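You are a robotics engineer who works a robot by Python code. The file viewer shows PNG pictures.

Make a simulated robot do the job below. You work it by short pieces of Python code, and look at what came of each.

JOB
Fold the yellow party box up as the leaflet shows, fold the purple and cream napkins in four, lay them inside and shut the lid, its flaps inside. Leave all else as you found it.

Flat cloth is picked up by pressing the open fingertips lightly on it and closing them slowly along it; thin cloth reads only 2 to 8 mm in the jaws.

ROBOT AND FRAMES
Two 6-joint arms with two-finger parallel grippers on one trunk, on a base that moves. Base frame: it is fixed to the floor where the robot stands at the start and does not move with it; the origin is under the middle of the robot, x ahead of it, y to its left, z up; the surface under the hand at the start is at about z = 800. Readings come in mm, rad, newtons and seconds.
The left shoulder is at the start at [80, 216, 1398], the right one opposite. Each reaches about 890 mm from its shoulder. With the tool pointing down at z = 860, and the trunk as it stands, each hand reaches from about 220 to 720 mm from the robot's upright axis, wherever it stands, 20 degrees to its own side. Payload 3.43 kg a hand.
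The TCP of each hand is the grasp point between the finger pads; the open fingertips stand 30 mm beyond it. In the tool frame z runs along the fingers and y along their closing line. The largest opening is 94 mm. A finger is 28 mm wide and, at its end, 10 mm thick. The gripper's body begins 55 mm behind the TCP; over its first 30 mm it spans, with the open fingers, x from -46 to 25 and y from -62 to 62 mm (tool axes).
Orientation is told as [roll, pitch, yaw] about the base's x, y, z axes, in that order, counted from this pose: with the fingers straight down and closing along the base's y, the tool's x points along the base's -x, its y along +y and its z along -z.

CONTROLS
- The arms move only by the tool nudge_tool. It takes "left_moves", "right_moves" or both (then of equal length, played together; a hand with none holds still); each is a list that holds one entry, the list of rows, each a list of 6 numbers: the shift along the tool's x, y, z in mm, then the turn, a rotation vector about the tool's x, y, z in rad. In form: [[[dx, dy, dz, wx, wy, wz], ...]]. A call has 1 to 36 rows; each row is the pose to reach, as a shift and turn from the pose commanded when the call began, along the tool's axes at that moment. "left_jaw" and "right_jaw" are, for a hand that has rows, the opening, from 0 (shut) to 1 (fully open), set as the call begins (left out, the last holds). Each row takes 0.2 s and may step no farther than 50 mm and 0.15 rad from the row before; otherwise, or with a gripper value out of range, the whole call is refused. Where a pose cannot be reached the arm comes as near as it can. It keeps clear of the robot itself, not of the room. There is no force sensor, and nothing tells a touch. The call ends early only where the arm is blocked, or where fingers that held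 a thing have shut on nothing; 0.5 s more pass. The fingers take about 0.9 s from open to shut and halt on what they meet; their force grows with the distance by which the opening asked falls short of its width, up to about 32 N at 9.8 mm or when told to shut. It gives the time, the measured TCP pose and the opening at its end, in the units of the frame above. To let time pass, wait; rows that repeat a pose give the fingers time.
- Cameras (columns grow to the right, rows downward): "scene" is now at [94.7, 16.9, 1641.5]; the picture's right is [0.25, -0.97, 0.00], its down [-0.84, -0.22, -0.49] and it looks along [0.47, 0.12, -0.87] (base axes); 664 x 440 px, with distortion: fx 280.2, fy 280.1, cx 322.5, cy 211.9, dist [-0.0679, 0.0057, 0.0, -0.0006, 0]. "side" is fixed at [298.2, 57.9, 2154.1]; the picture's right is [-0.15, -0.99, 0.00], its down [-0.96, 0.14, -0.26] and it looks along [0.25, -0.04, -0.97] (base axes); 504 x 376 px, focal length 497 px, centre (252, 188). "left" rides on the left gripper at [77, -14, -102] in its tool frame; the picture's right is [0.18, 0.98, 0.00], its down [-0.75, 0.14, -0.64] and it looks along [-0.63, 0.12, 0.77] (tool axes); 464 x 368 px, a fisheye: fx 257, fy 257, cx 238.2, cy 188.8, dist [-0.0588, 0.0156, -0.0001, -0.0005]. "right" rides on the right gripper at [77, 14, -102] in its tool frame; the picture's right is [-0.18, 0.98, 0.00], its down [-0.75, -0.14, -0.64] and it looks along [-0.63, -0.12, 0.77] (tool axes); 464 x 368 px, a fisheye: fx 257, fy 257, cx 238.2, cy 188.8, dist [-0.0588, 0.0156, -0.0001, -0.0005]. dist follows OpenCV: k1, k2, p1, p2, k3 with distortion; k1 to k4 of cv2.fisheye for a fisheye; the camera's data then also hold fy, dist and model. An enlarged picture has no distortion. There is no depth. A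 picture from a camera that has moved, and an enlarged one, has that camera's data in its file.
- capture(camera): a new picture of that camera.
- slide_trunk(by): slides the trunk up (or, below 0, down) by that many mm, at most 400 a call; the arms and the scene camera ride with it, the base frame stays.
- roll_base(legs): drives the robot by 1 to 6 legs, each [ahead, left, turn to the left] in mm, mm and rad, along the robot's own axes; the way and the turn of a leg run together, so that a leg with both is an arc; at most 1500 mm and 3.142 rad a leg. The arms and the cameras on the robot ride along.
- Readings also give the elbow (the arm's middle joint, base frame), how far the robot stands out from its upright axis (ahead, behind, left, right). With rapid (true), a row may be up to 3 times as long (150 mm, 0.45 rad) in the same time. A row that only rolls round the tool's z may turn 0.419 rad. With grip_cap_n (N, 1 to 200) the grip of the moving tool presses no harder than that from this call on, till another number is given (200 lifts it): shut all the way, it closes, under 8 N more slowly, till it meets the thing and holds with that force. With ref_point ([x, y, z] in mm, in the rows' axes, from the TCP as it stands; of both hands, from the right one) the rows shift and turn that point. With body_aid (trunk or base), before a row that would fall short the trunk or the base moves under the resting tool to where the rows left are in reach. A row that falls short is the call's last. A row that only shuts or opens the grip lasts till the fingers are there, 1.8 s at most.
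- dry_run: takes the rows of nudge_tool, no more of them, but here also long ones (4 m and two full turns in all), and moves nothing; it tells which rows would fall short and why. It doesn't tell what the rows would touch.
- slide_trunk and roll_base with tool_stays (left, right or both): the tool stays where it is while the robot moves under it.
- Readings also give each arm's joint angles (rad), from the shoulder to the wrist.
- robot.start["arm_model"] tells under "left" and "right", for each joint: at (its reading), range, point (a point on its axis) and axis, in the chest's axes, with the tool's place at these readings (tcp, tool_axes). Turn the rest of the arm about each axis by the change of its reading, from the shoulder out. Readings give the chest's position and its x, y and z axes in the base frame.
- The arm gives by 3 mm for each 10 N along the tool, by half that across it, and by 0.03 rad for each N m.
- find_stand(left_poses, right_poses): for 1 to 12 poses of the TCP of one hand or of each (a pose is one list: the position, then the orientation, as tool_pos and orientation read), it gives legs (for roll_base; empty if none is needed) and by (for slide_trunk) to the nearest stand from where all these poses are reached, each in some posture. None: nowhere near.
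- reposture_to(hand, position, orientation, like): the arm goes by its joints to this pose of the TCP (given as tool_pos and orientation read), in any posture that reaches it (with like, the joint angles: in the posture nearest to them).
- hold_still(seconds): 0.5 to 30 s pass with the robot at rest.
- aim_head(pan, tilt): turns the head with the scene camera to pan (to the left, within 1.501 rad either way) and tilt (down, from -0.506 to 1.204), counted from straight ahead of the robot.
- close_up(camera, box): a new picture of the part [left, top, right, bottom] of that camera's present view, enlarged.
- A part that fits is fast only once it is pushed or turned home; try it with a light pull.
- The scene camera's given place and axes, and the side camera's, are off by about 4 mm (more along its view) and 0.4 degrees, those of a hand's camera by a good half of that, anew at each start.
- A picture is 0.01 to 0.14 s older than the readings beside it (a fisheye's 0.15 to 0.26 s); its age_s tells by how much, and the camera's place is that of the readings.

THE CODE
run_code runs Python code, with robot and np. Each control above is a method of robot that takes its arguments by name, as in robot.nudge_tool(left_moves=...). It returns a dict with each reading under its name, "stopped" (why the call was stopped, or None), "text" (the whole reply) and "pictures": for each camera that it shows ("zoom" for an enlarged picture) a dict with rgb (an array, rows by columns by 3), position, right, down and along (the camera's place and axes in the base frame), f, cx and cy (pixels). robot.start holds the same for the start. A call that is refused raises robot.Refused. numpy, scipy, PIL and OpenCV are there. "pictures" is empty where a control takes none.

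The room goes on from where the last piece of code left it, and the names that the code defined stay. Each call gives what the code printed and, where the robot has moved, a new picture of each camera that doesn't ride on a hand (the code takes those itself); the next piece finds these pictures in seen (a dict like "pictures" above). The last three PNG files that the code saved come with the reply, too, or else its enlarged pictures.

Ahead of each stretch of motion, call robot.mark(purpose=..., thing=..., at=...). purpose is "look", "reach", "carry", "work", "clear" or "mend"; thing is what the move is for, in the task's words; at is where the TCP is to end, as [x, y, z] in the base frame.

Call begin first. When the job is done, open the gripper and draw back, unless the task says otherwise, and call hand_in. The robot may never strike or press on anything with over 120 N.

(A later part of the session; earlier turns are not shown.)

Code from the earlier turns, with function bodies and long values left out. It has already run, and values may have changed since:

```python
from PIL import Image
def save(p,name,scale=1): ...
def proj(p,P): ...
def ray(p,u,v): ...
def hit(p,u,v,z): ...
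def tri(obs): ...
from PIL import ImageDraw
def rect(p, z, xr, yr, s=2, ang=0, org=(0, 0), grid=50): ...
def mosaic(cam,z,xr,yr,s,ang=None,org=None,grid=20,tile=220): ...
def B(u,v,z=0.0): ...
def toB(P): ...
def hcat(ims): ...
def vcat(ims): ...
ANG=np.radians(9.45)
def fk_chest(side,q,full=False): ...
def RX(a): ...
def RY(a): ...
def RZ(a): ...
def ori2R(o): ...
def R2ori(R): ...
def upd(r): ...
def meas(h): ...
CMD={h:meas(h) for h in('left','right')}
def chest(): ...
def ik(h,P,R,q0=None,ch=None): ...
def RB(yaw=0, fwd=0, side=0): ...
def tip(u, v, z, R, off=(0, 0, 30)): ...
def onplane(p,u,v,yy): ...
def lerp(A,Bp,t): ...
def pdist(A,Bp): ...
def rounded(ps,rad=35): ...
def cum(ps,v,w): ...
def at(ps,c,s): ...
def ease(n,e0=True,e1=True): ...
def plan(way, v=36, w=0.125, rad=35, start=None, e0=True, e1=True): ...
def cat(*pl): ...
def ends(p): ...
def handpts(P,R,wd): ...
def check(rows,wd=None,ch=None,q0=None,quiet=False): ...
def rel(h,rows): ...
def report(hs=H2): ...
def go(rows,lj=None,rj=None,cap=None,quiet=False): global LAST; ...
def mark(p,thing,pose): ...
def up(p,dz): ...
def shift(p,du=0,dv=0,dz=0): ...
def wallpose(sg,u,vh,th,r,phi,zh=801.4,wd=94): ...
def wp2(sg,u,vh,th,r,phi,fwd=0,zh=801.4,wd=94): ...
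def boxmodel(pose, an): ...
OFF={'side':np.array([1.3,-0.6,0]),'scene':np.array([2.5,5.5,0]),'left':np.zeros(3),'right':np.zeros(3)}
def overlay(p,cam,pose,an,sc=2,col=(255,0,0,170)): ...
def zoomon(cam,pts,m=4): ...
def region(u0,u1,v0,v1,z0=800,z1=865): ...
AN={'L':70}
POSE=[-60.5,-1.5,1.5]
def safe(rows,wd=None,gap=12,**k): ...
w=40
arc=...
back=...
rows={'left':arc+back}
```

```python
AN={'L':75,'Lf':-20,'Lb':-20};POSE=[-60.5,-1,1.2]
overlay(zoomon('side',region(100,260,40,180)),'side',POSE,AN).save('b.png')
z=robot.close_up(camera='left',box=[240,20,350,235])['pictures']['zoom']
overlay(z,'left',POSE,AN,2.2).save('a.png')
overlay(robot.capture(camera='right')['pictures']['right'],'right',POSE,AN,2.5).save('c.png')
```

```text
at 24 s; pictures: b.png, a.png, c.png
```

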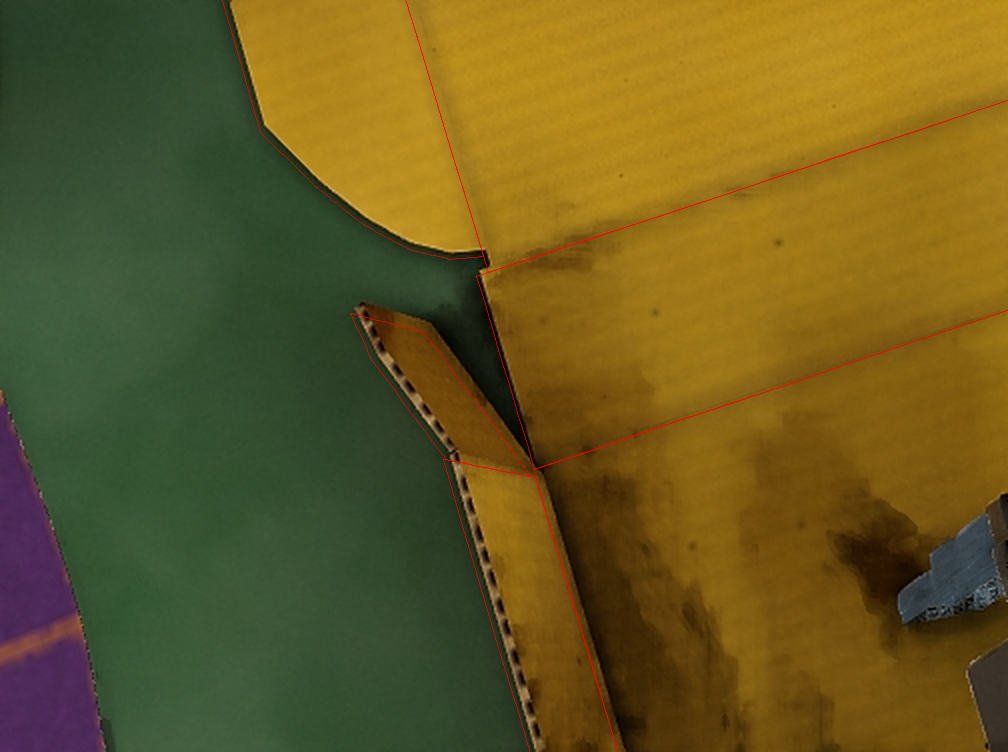

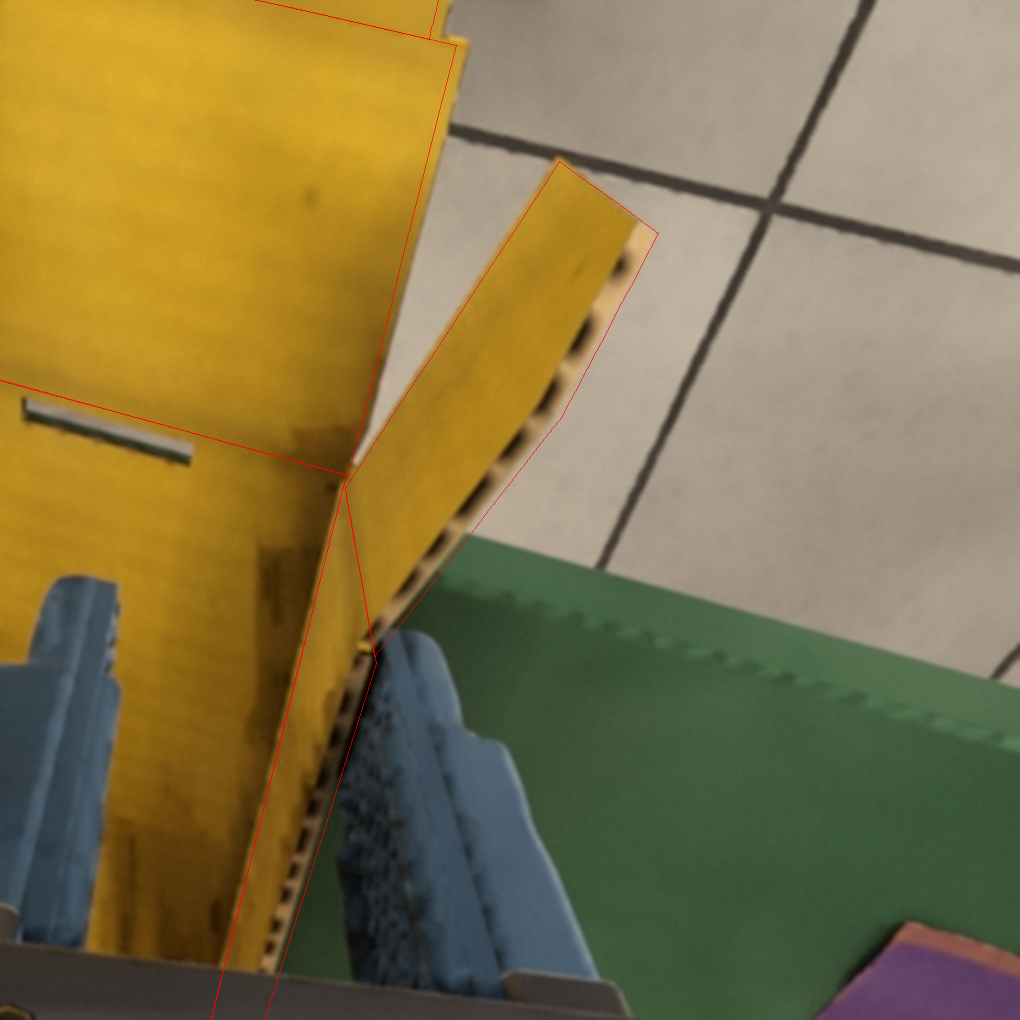

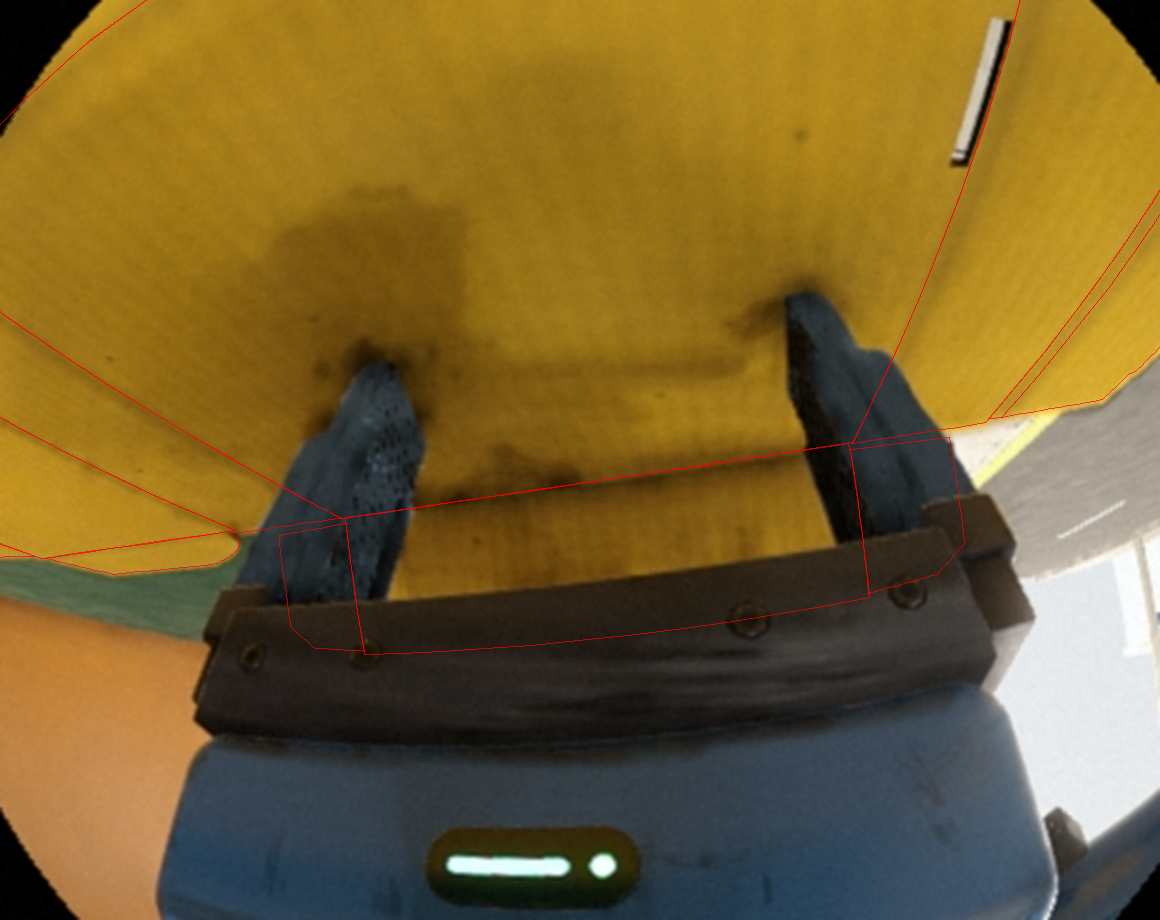

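```python
Rhl=RB(-90,0,-12);holdL=tip(85,8,798.6,Rhl,(14,0,30))
preR=tip(-64,-192,786,RB(0,6,40),(0,-47,30))
cl=CMD['left'];cr=CMD['right']
l1=shift(cl,0,10,35);l2=lerp(shift(cl,70,-20,35),up(holdL,75),0.5)
r1=shift(cr,0,-15,35);r2=lerp(r1,shift(preR,0,0,60),0.6)
rows=plan({'left':[l1,l2,up(holdL,45),holdL],'right':[r1,r2,shift(preR,0,-3,40),preR]},rad=25)
safe(rows,{'left':94,'right':94})
mark('reach','yellow party box, right wall',preR)
go(rows,lj=94,rj=94)
AN={'L':70,'Lf':-20,'Lb':-20}
overlay(zoomon('side',region(-130,260,-180,180)),'side',POSE,AN).save('b.png')
hcat([mosaic('right',802.3,(-130,30),(-250,-90),4,grid=10),mosaic('side',802.3,(-130,30),(-250,-90),4,grid=10)]).save('a.png')
overlay(zoomon('scene',region(-200,240,-180,180)),'scene',POSE,AN).save('c.png')
```

```text
rows 16 hand gap 56@4 arm gap 150@0 {'left': ('err 0.0 margin 0.10 dq 0.11 zmin 799', [-0.03, 0.23, 0.0, 1.39, 0.21, -1.58, -1.37]), 'right': ('err 0.0 margin 0.44 dq 0.12 zmin 778', [-0.14, -0.08, 0.0, 1.64, 0.7, -1.48, -0.02])}
t 28.1
  left TCP(box) [8.590e+01 7.000e-01 8.352e+02] off cmd [0.9 0.2 4.3] rot [-0.003 -0.003 -0.001] w 93.5
  right TCP(box) [ -67.9 -174.7  839.3] off cmd [-0.8  0.5  0.2] rot [0.002 0.001 0.001] w 94.0
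at 28 s; pictures: scene, side, b.png, a.png, c.png
```

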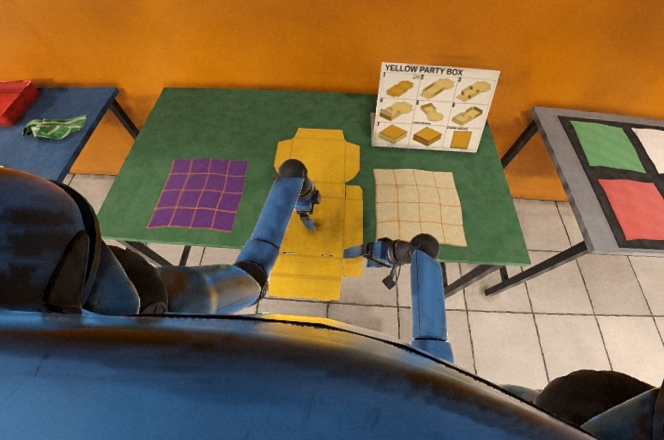

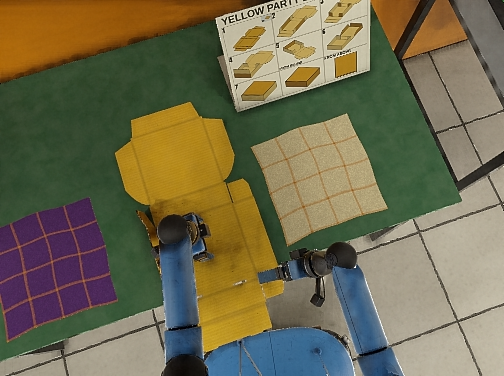

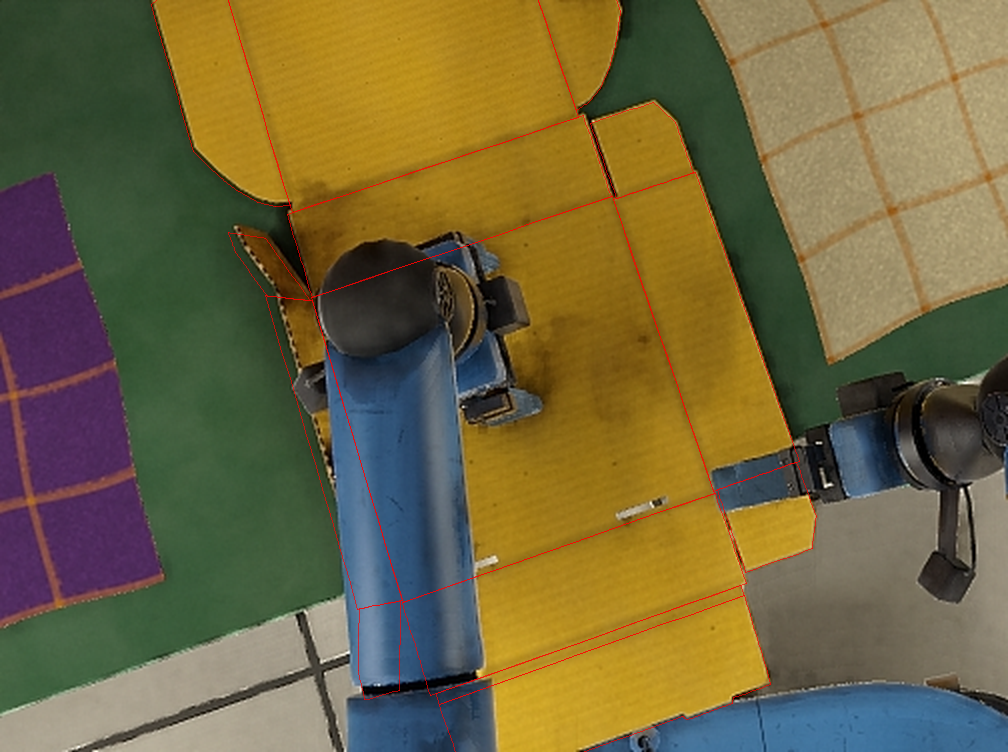

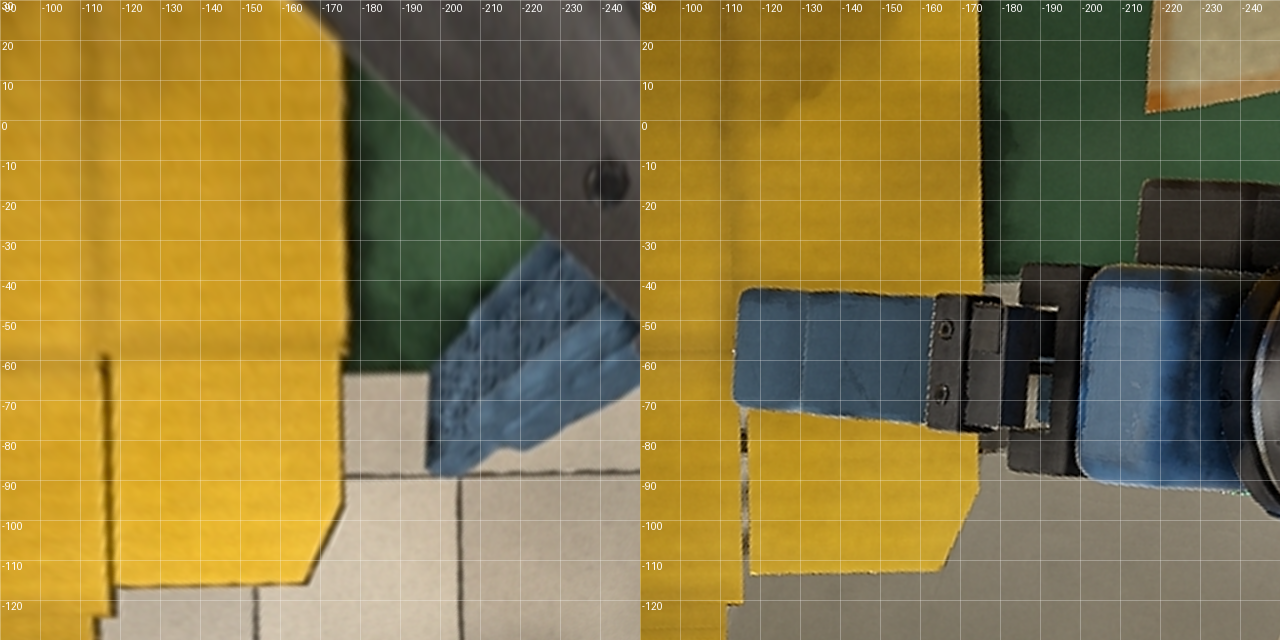

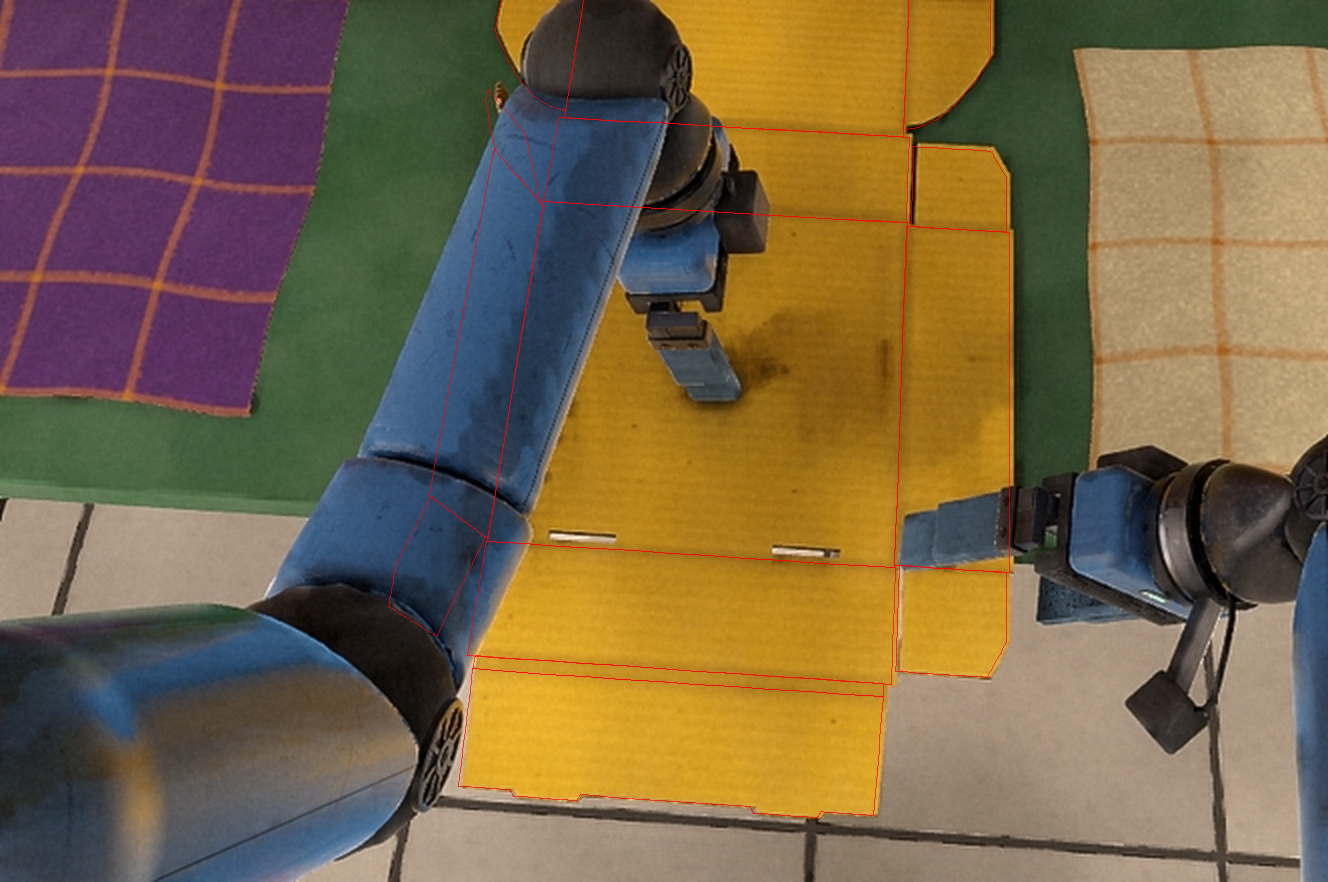

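```python
w=48;vh=-113.5
arc=[tip(-62,-176,784,RB(0,4,40),(0,-w/2,30))]
for th in(-22,-12,-1,11,24,38,52,66,80,94,108,122,136,149,160,167,169,169):
    arc.append(wp2(-1,np.interp(th,[10,55],[-61.5,-38]),vh,th,np.interp(th,[60,160],[47,42]),np.interp(th,[-25,20,100,170],[40,40,24,28]),fwd=np.interp(th,[-22,40,80],[1,1,2]),wd=w,zh=np.interp(th,[0,90],[801.4,802.5])))
back=[wp2(-1,-38,vh,th,r,phi,fwd=2,wd=w,zh=802.5) for th,r,phi in((161,42,27),(145,43,25),(126,45,22),(106,47,19),(88,49,16),(74,52,13),(68,56,11))]
rows={'right':arc+back};safe(rows,{'right':w,'left':94})
mark('work','yellow party box, right wall',rows['right'][-1])
go(rows,rj=w);report(['left'])
AN={'L':76,'Lf':-20,'Lb':-20,'R':76,'Rf':-20,'Rb':-20}
overlay(zoomon('side',region(-130,260,-180,180)),'side',POSE,AN).save('b.png')
overlay(robot.capture(camera='right')['pictures']['right'],'right',POSE,AN,2.5).save('a.png')
```

```text
rows 26 hand gap 21@17 arm gap 73@21 {'right': ('err 0.0 margin 0.28 dq 0.09 zmin 777', [-0.53, 0.12, 0.0, 1.71, 0.17, -1.73, 0.41])}
t 34.3
  right TCP(box) [ -38.6 -116.5  888.6] off cmd [0.4 0.1 0.2] rot [ 0.002 -0.003 -0.001] w 48.3
  left TCP(box) [8.530e+01 5.000e-01 8.352e+02] off cmd [ 0.3 -0.   4.3] rot [ 0.     0.    -0.002] w 93.3
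at 34 s; pictures: scene, side, b.png, a.png
```

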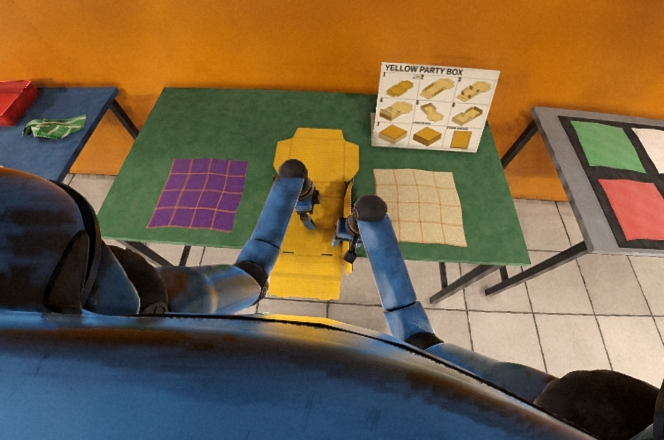

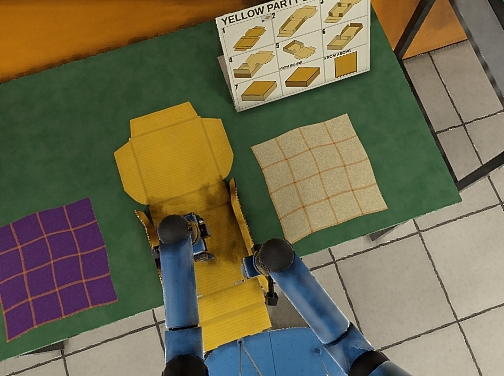

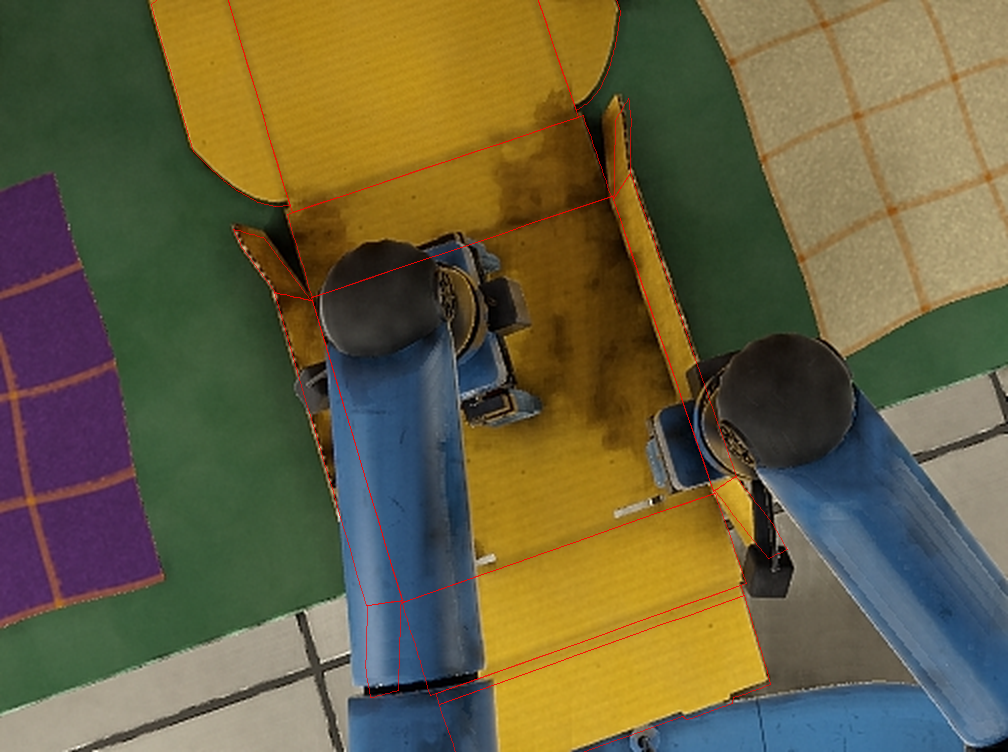

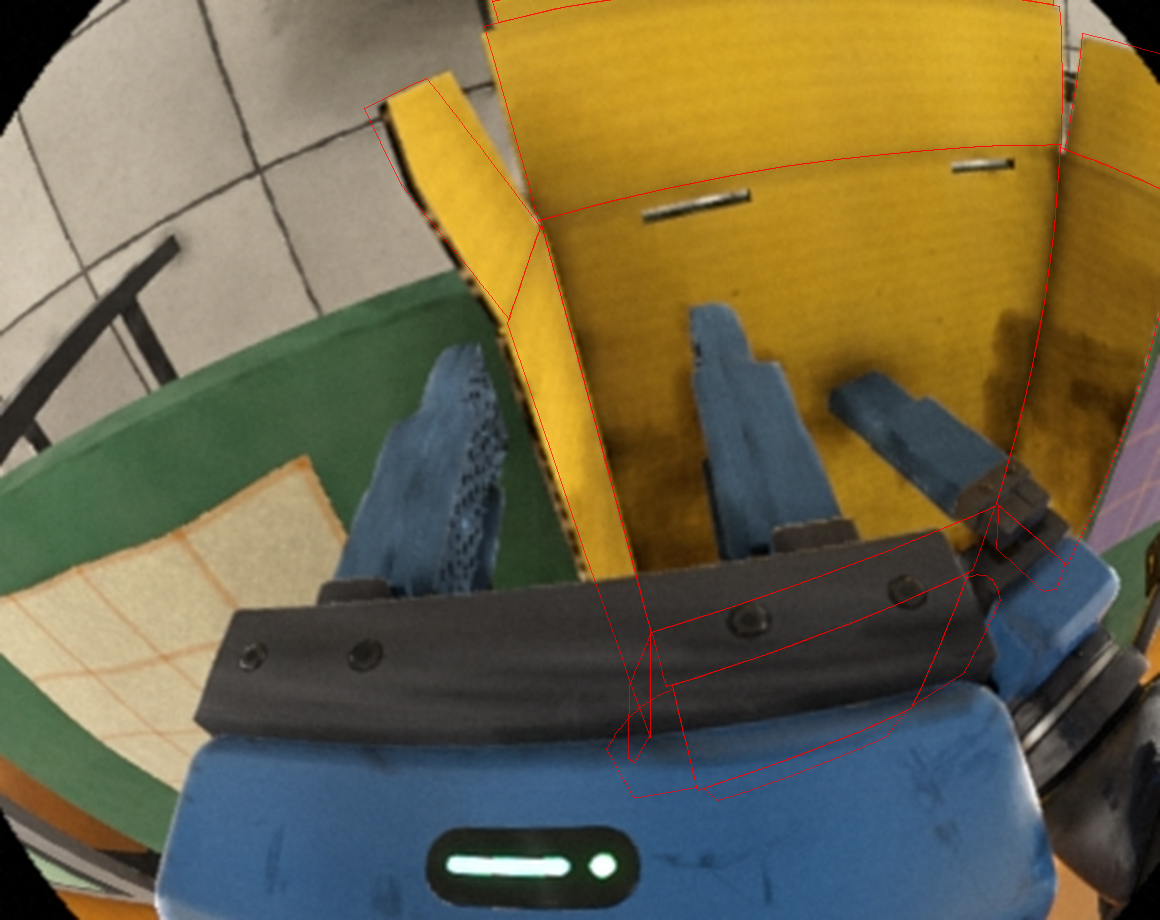

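```python
def Q(ub,vb,z,R,off=(0,0,30)):
    a=np.radians(POSE[2]);c,s=np.cos(a),np.sin(a)
    return tip(POSE[0]+c*ub-s*vb,POSE[1]+s*ub+c*vb,z,RZ(POSE[2])@R,off)
def earpath(sg,e,fwd,w=50,z=843):
    R=RB(0,fwd,-sg*6);uh=218.5 if e>0 else 1.5;off=(0,-sg*(w/2+5),12);out=[]
    def P(a,n,o=10,zz=z):return Q(uh+e*a,sg*(111.5+o-n),zz,R,off)
    pre=P(36,-42)
    for al in(-20,5,30,52,74,95,115,133):
        t=np.radians(al);h=14*abs(np.sin(t))+(5 if al>60 else 10)*abs(np.cos(t))+1;r=37
        out.append(P(r*np.cos(t)+h*np.sin(t),r*np.sin(t)-h*np.cos(t),np.interp(al,[0,130],[9,6])))
    out.append(P(-24,w/2+5+6,5));out.append(P(-32,w/2+5+1.5,4.5))
    return pre,out
pre,path=earpath(-1,-1,6)
cr=CMD['right']
p1=plan({'right':[up(cr,28),shift(pre,15,0,58),pre]},rad=18,e1=False)
rows=cat(p1,{'right':path})
safe(rows,{'right':50,'left':94})
mark('work','yellow party box, right front ear',path[-1])
go(rows,rj=50)
save(robot.capture(camera='right')['pictures']['right'],'a.png',2)
```

```text
rows 16 hand gap 32@15 arm gap 84@0 {'right': ('err 0.0 margin 0.19 dq 0.09 zmin 817', [-0.58, 0.13, 0.0, 1.59, 0.06, -1.58, 0.4])}
t 37.9
  right TCP(box) [ -25.6 -115.4  852. ] off cmd [0.3 0.4 0.3] rot [-0.    -0.001  0.001] w 51.1
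at 38 s; pictures: scene, side, a.png
```

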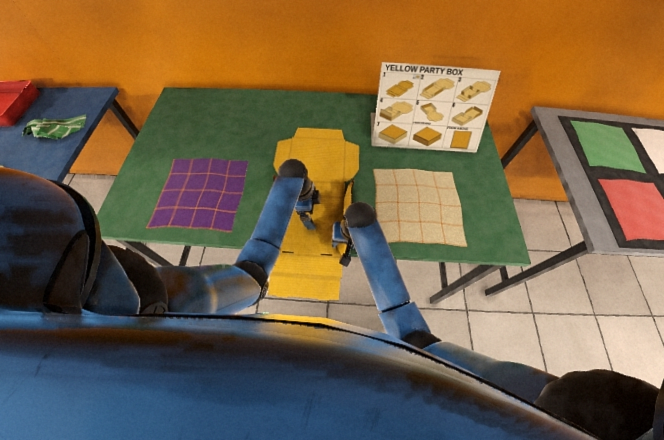

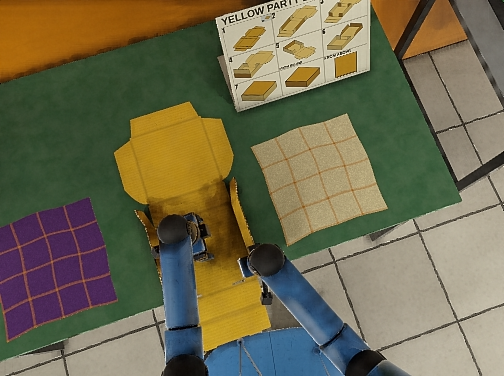

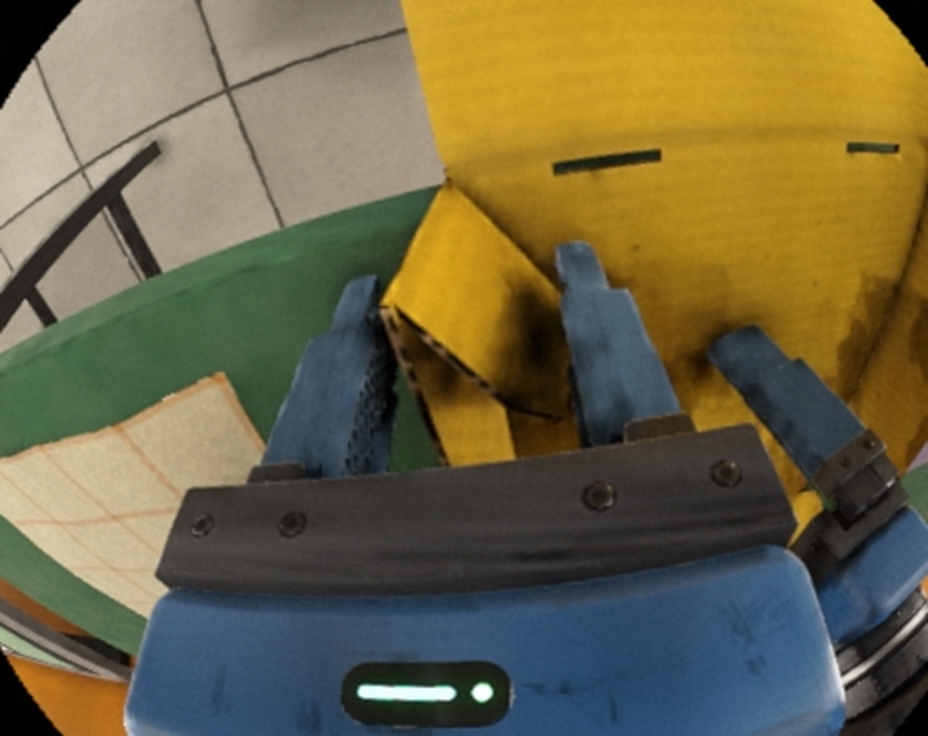

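```python
report()
hcat([mosaic('side',802.3,(-200,330),(-190,190),1.8,grid=50)]).save('a.png')
overlay(robot.capture(camera='right')['pictures']['right'],'right',POSE,{**AN,'Rf':140},2.5).save('b.png')
```

```text
left TCP(box) [ 85.5   0.9 835.2] off cmd [0.5 0.4 4.3] rot [ 0.001 -0.002 -0.004] w 93.7
  right TCP(box) [ -25.6 -115.4  852. ] off cmd [0.3 0.4 0.3] rot [-0.    -0.001  0.001] w 51.1
at 38 s; pictures: a.png, b.png
```

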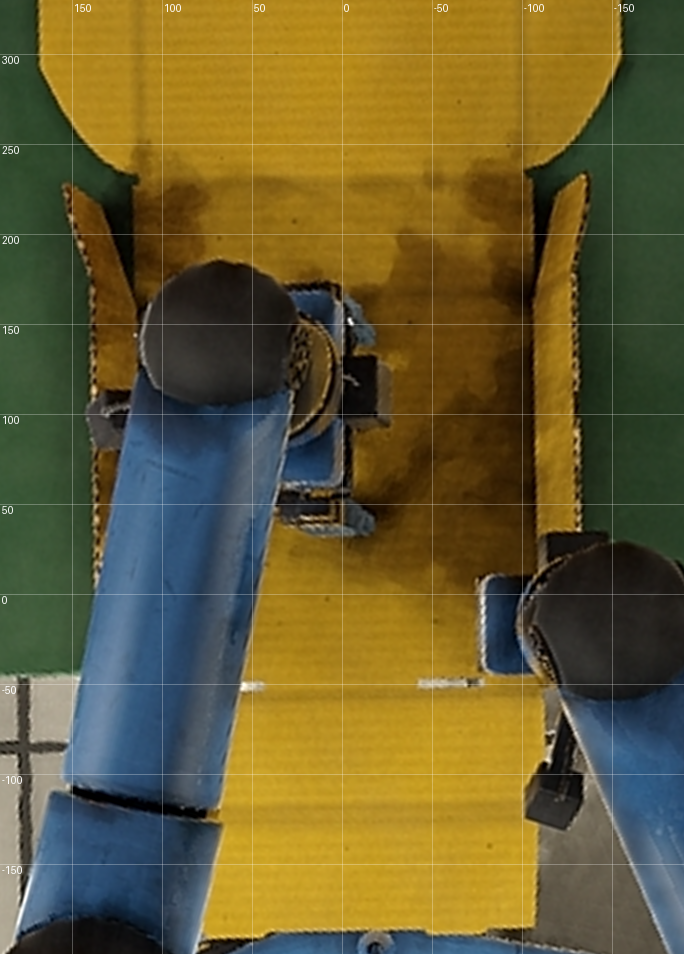

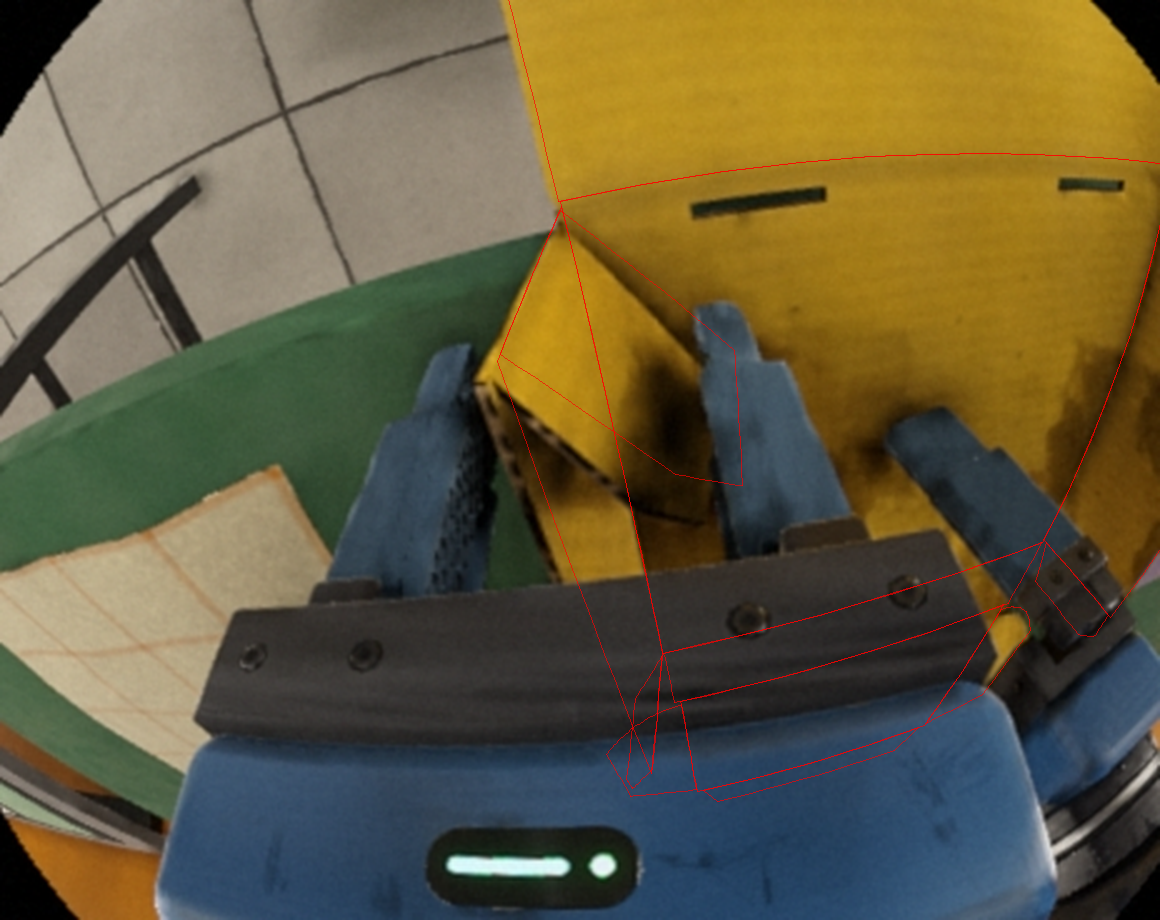

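```python
POSE=[-57.5,-0.5,1.2]
sq=shift(CMD['right'],4,0,0)
mark('work','yellow party box, right front ear',sq)
go({'right':[sq]*3},rj=7)
save(robot.capture(camera='right')['pictures']['right'],'a.png',1.5)
pre,path=earpath(-1,1,17)
cr=CMD['right']
p1=plan({'right':[up(cr,62),lerp(up(cr,62),up(pre,62),0.5),up(pre,62),pre]},rad=22,e1=False)
rows=cat({'right':[up(cr,1),up(cr,4)]},{'right':p1['right']},{'right':path})
safe(rows,{'right':50,'left':94})
mark('work','yellow party box, right back ear',path[-1])
go(rows,rj=50)
save(robot.capture(camera='right')['pictures']['right'],'b.png',1.5)
overlay(zoomon('side',region(-130,260,-180,180)),'side',POSE,{**AN,'Rf':78,'Rb':140}).save('c.png')
```

```text
t 39.0
  right TCP(box) [ -21.7 -114.6  851.8] off cmd [0.2 1.3 0.1] rot [ 0.007 -0.001  0.006] w 13.1
rows 22 hand gap 20@18 arm gap 71@18 {'right': ('err 0.0 margin 0.27 dq 0.18 zmin 815', [-0.49, 0.46, 0.0, 1.09, 0.01, -1.24, 0.32])}
t 43.8
  right TCP(box) [ 128.2 -112.1  851.7] off cmd [0.4 0.  0.4] rot [0.004 0.005 0.002] w 50.2
at 44 s; pictures: scene, side, a.png, b.png, c.png
```

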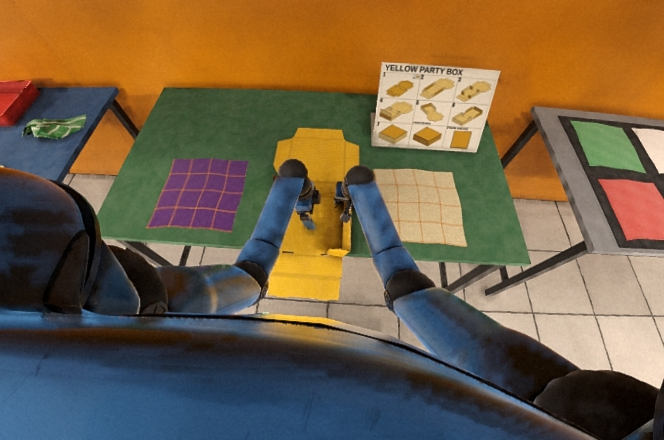

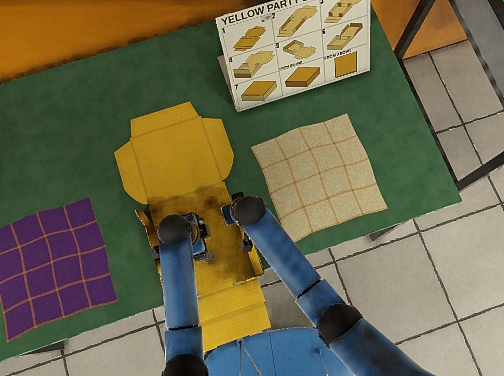

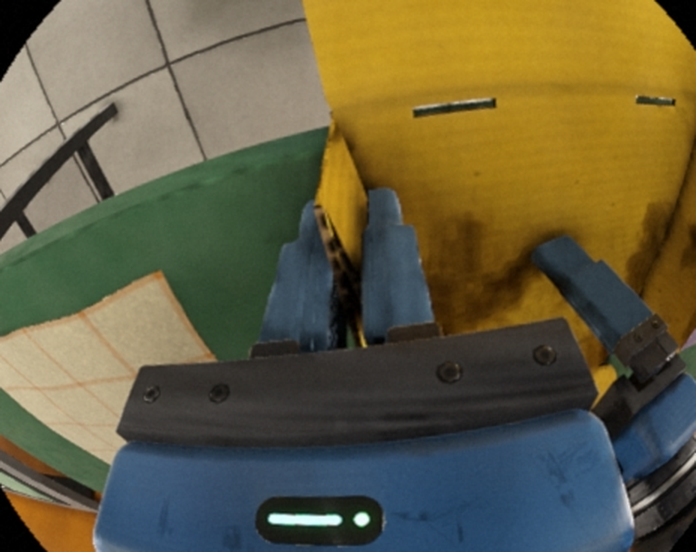

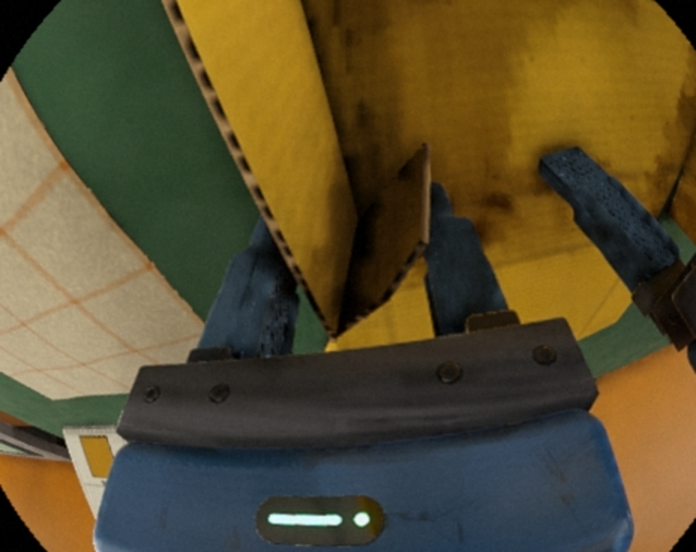

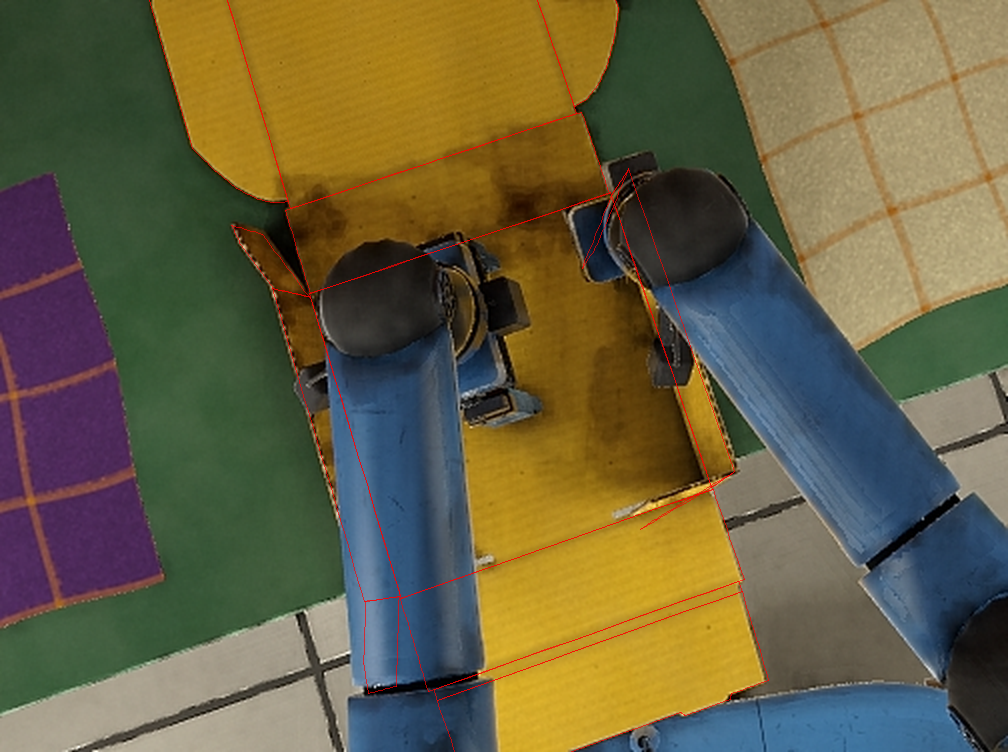

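```python
sq=CMD['right']
go({'right':[sq]*3},rj=9)
holdR=tip(97,-12,798.4,RB(90,0,12),(14,0,30))
pre,path=earpath(1,1,8)
cr=CMD['right'];cl=CMD['left']
r1=up(cr,64);r2=lerp(r1,up(holdR,80),0.55)
l1=shift(cl,0,0,78);l2=lerp(l1,up(pre,62),0.6)
p0={'right':[up(cr,1),up(cr,4)],'left':[up(cl,2),up(cl,10)]}
p1=plan({'right':[r1,r2,up(holdR,60),holdR],'left':[l1,l2,up(pre,62),pre]},rad=22,start=ends(p0),w=0.135)
rows=cat(p0,p1)
safe(rows,{'right':94,'left':94})
safe(cat(rows,{'left':path}),{'right':94,'left':50})
```

```text
t 45.2
  right TCP(box) [ 127.5 -111.8  852.1] off cmd [-0.4  0.4  0.8] rot [ 0.004 -0.001 -0.005] w 13.1
rows 19 hand gap 21@0 arm gap 78@3 {'right': ('err 0.0 margin 0.42 dq 0.16 zmin 798', [-0.62, 0.78, 0.0, 0.46, 0.21, -1.16, -1.19]), 'left': ('err 0.0 margin 0.21 dq 0.10 zmin 801', [0.35, 0.47, 0.0, 1.09, 0.13, -1.44, -0.16])}
rows 29 hand gap 21@0 arm gap 78@3 {'right': ('err 0.0 margin 0.42 dq 0.16 zmin 798', [-0.62, 0.78, 0.0, 0.46, 0.21, -1.16, -1.19]), 'left': ('err 0.0 margin 0.21 dq 0.10 zmin 801', [0.19, 0.24, 0.0, 1.44, 0.11, -1.54, 0.0])}
at 45 s; pictures: scene, side
```

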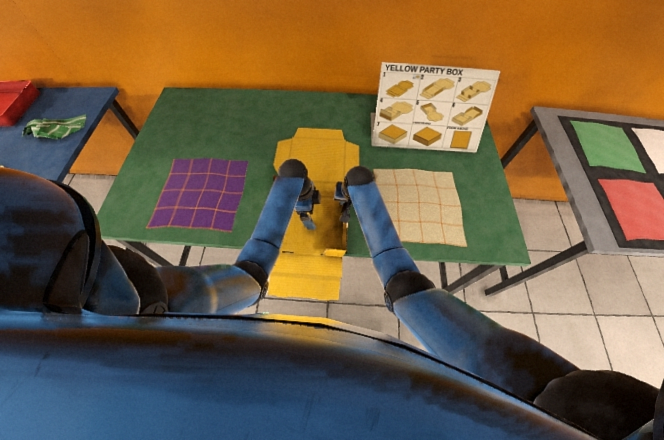

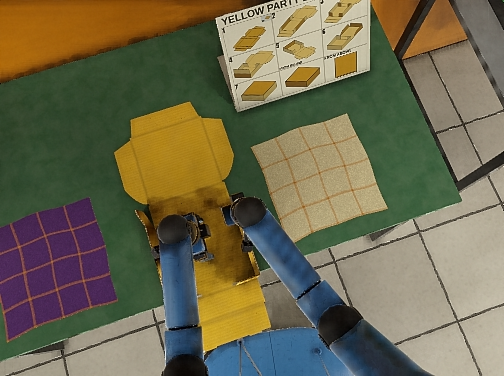

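```python
p0={'right':[up(cr,1),up(cr,6),up(cr,22),up(cr,42)],'left':[cl,cl,cl,up(cl,4)]}
p1=plan({'right':[r1,r2,up(holdR,60),holdR],'left':[l1,l2,up(pre,62),pre]},rad=22,start=ends(p0),w=0.135)
rows=cat(p0,p1,{'left':path})
safe(rows,{'right':94,'left':50})
mark('work','yellow party box, left back ear',path[-1])
go(rows,lj=50,rj=94)
save(robot.capture(camera='left')['pictures']['left'],'b.png',1.5)
AN={'L':76,'R':76,'Lf':-20,'Lb':140,'Rf':90,'Rb':90}
overlay(zoomon('side',region(-130,260,-180,180)),'side',POSE,AN).save('c.png')
```

```text
rows 31 hand gap 12@5 arm gap 68@3 {'right': ('err 0.0 margin 0.42 dq 0.16 zmin 798', [-0.62, 0.78, 0.0, 0.46, 0.21, -1.16, -1.19]), 'left': ('err 0.0 margin 0.21 dq 0.11 zmin 799', [0.19, 0.24, 0.0, 1.44, 0.11, -1.54, 0.0])}
t 51.9
  right TCP(box) [ 98.8  -4.2 834.8] off cmd [1.8 0.3 4.1] rot [-0.007 -0.003 -0.001] w 93.7
  left TCP(box) [126.3 120.7 853.9] off cmd [1.4 1.8 2.2] rot [-0.003 -0.005  0.012] w 49.0
at 52 s; pictures: scene, side, b.png, c.png
```

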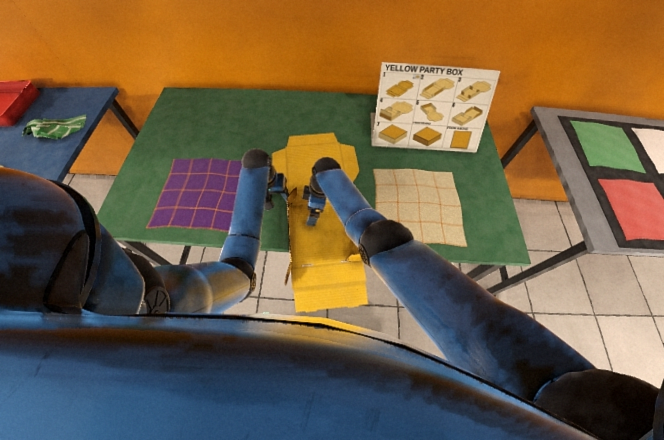

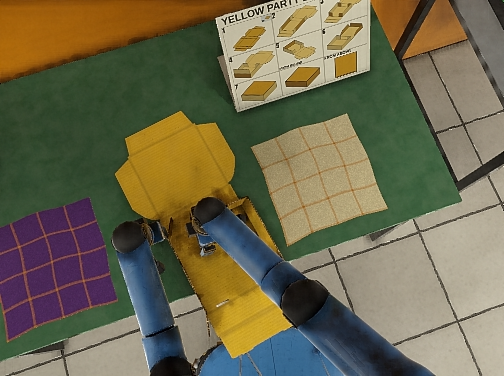

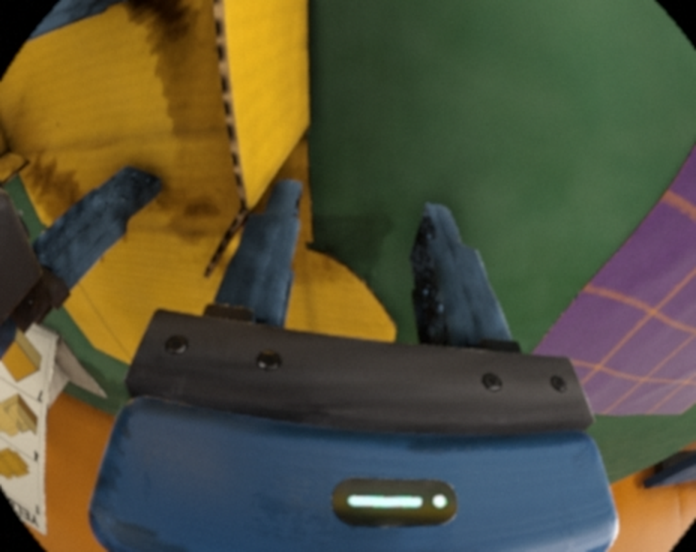

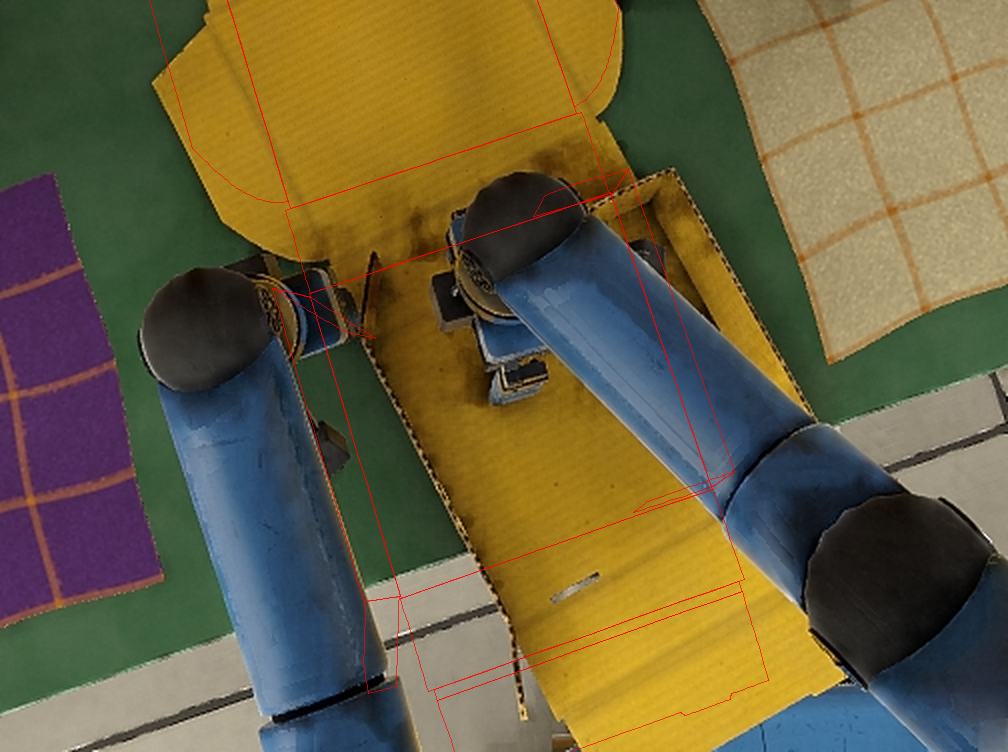

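```python
mosaic('side',802.3,(-230,500),(-230,230),1.5,grid=50).save('a.png')
save(zoomon('scene',region(-220,260,-200,180)),'b.png',2)
save(robot.capture(camera='right')['pictures']['right'],'c.png',2)
```

```text
at 52 s; pictures: a.png, b.png, c.png
```

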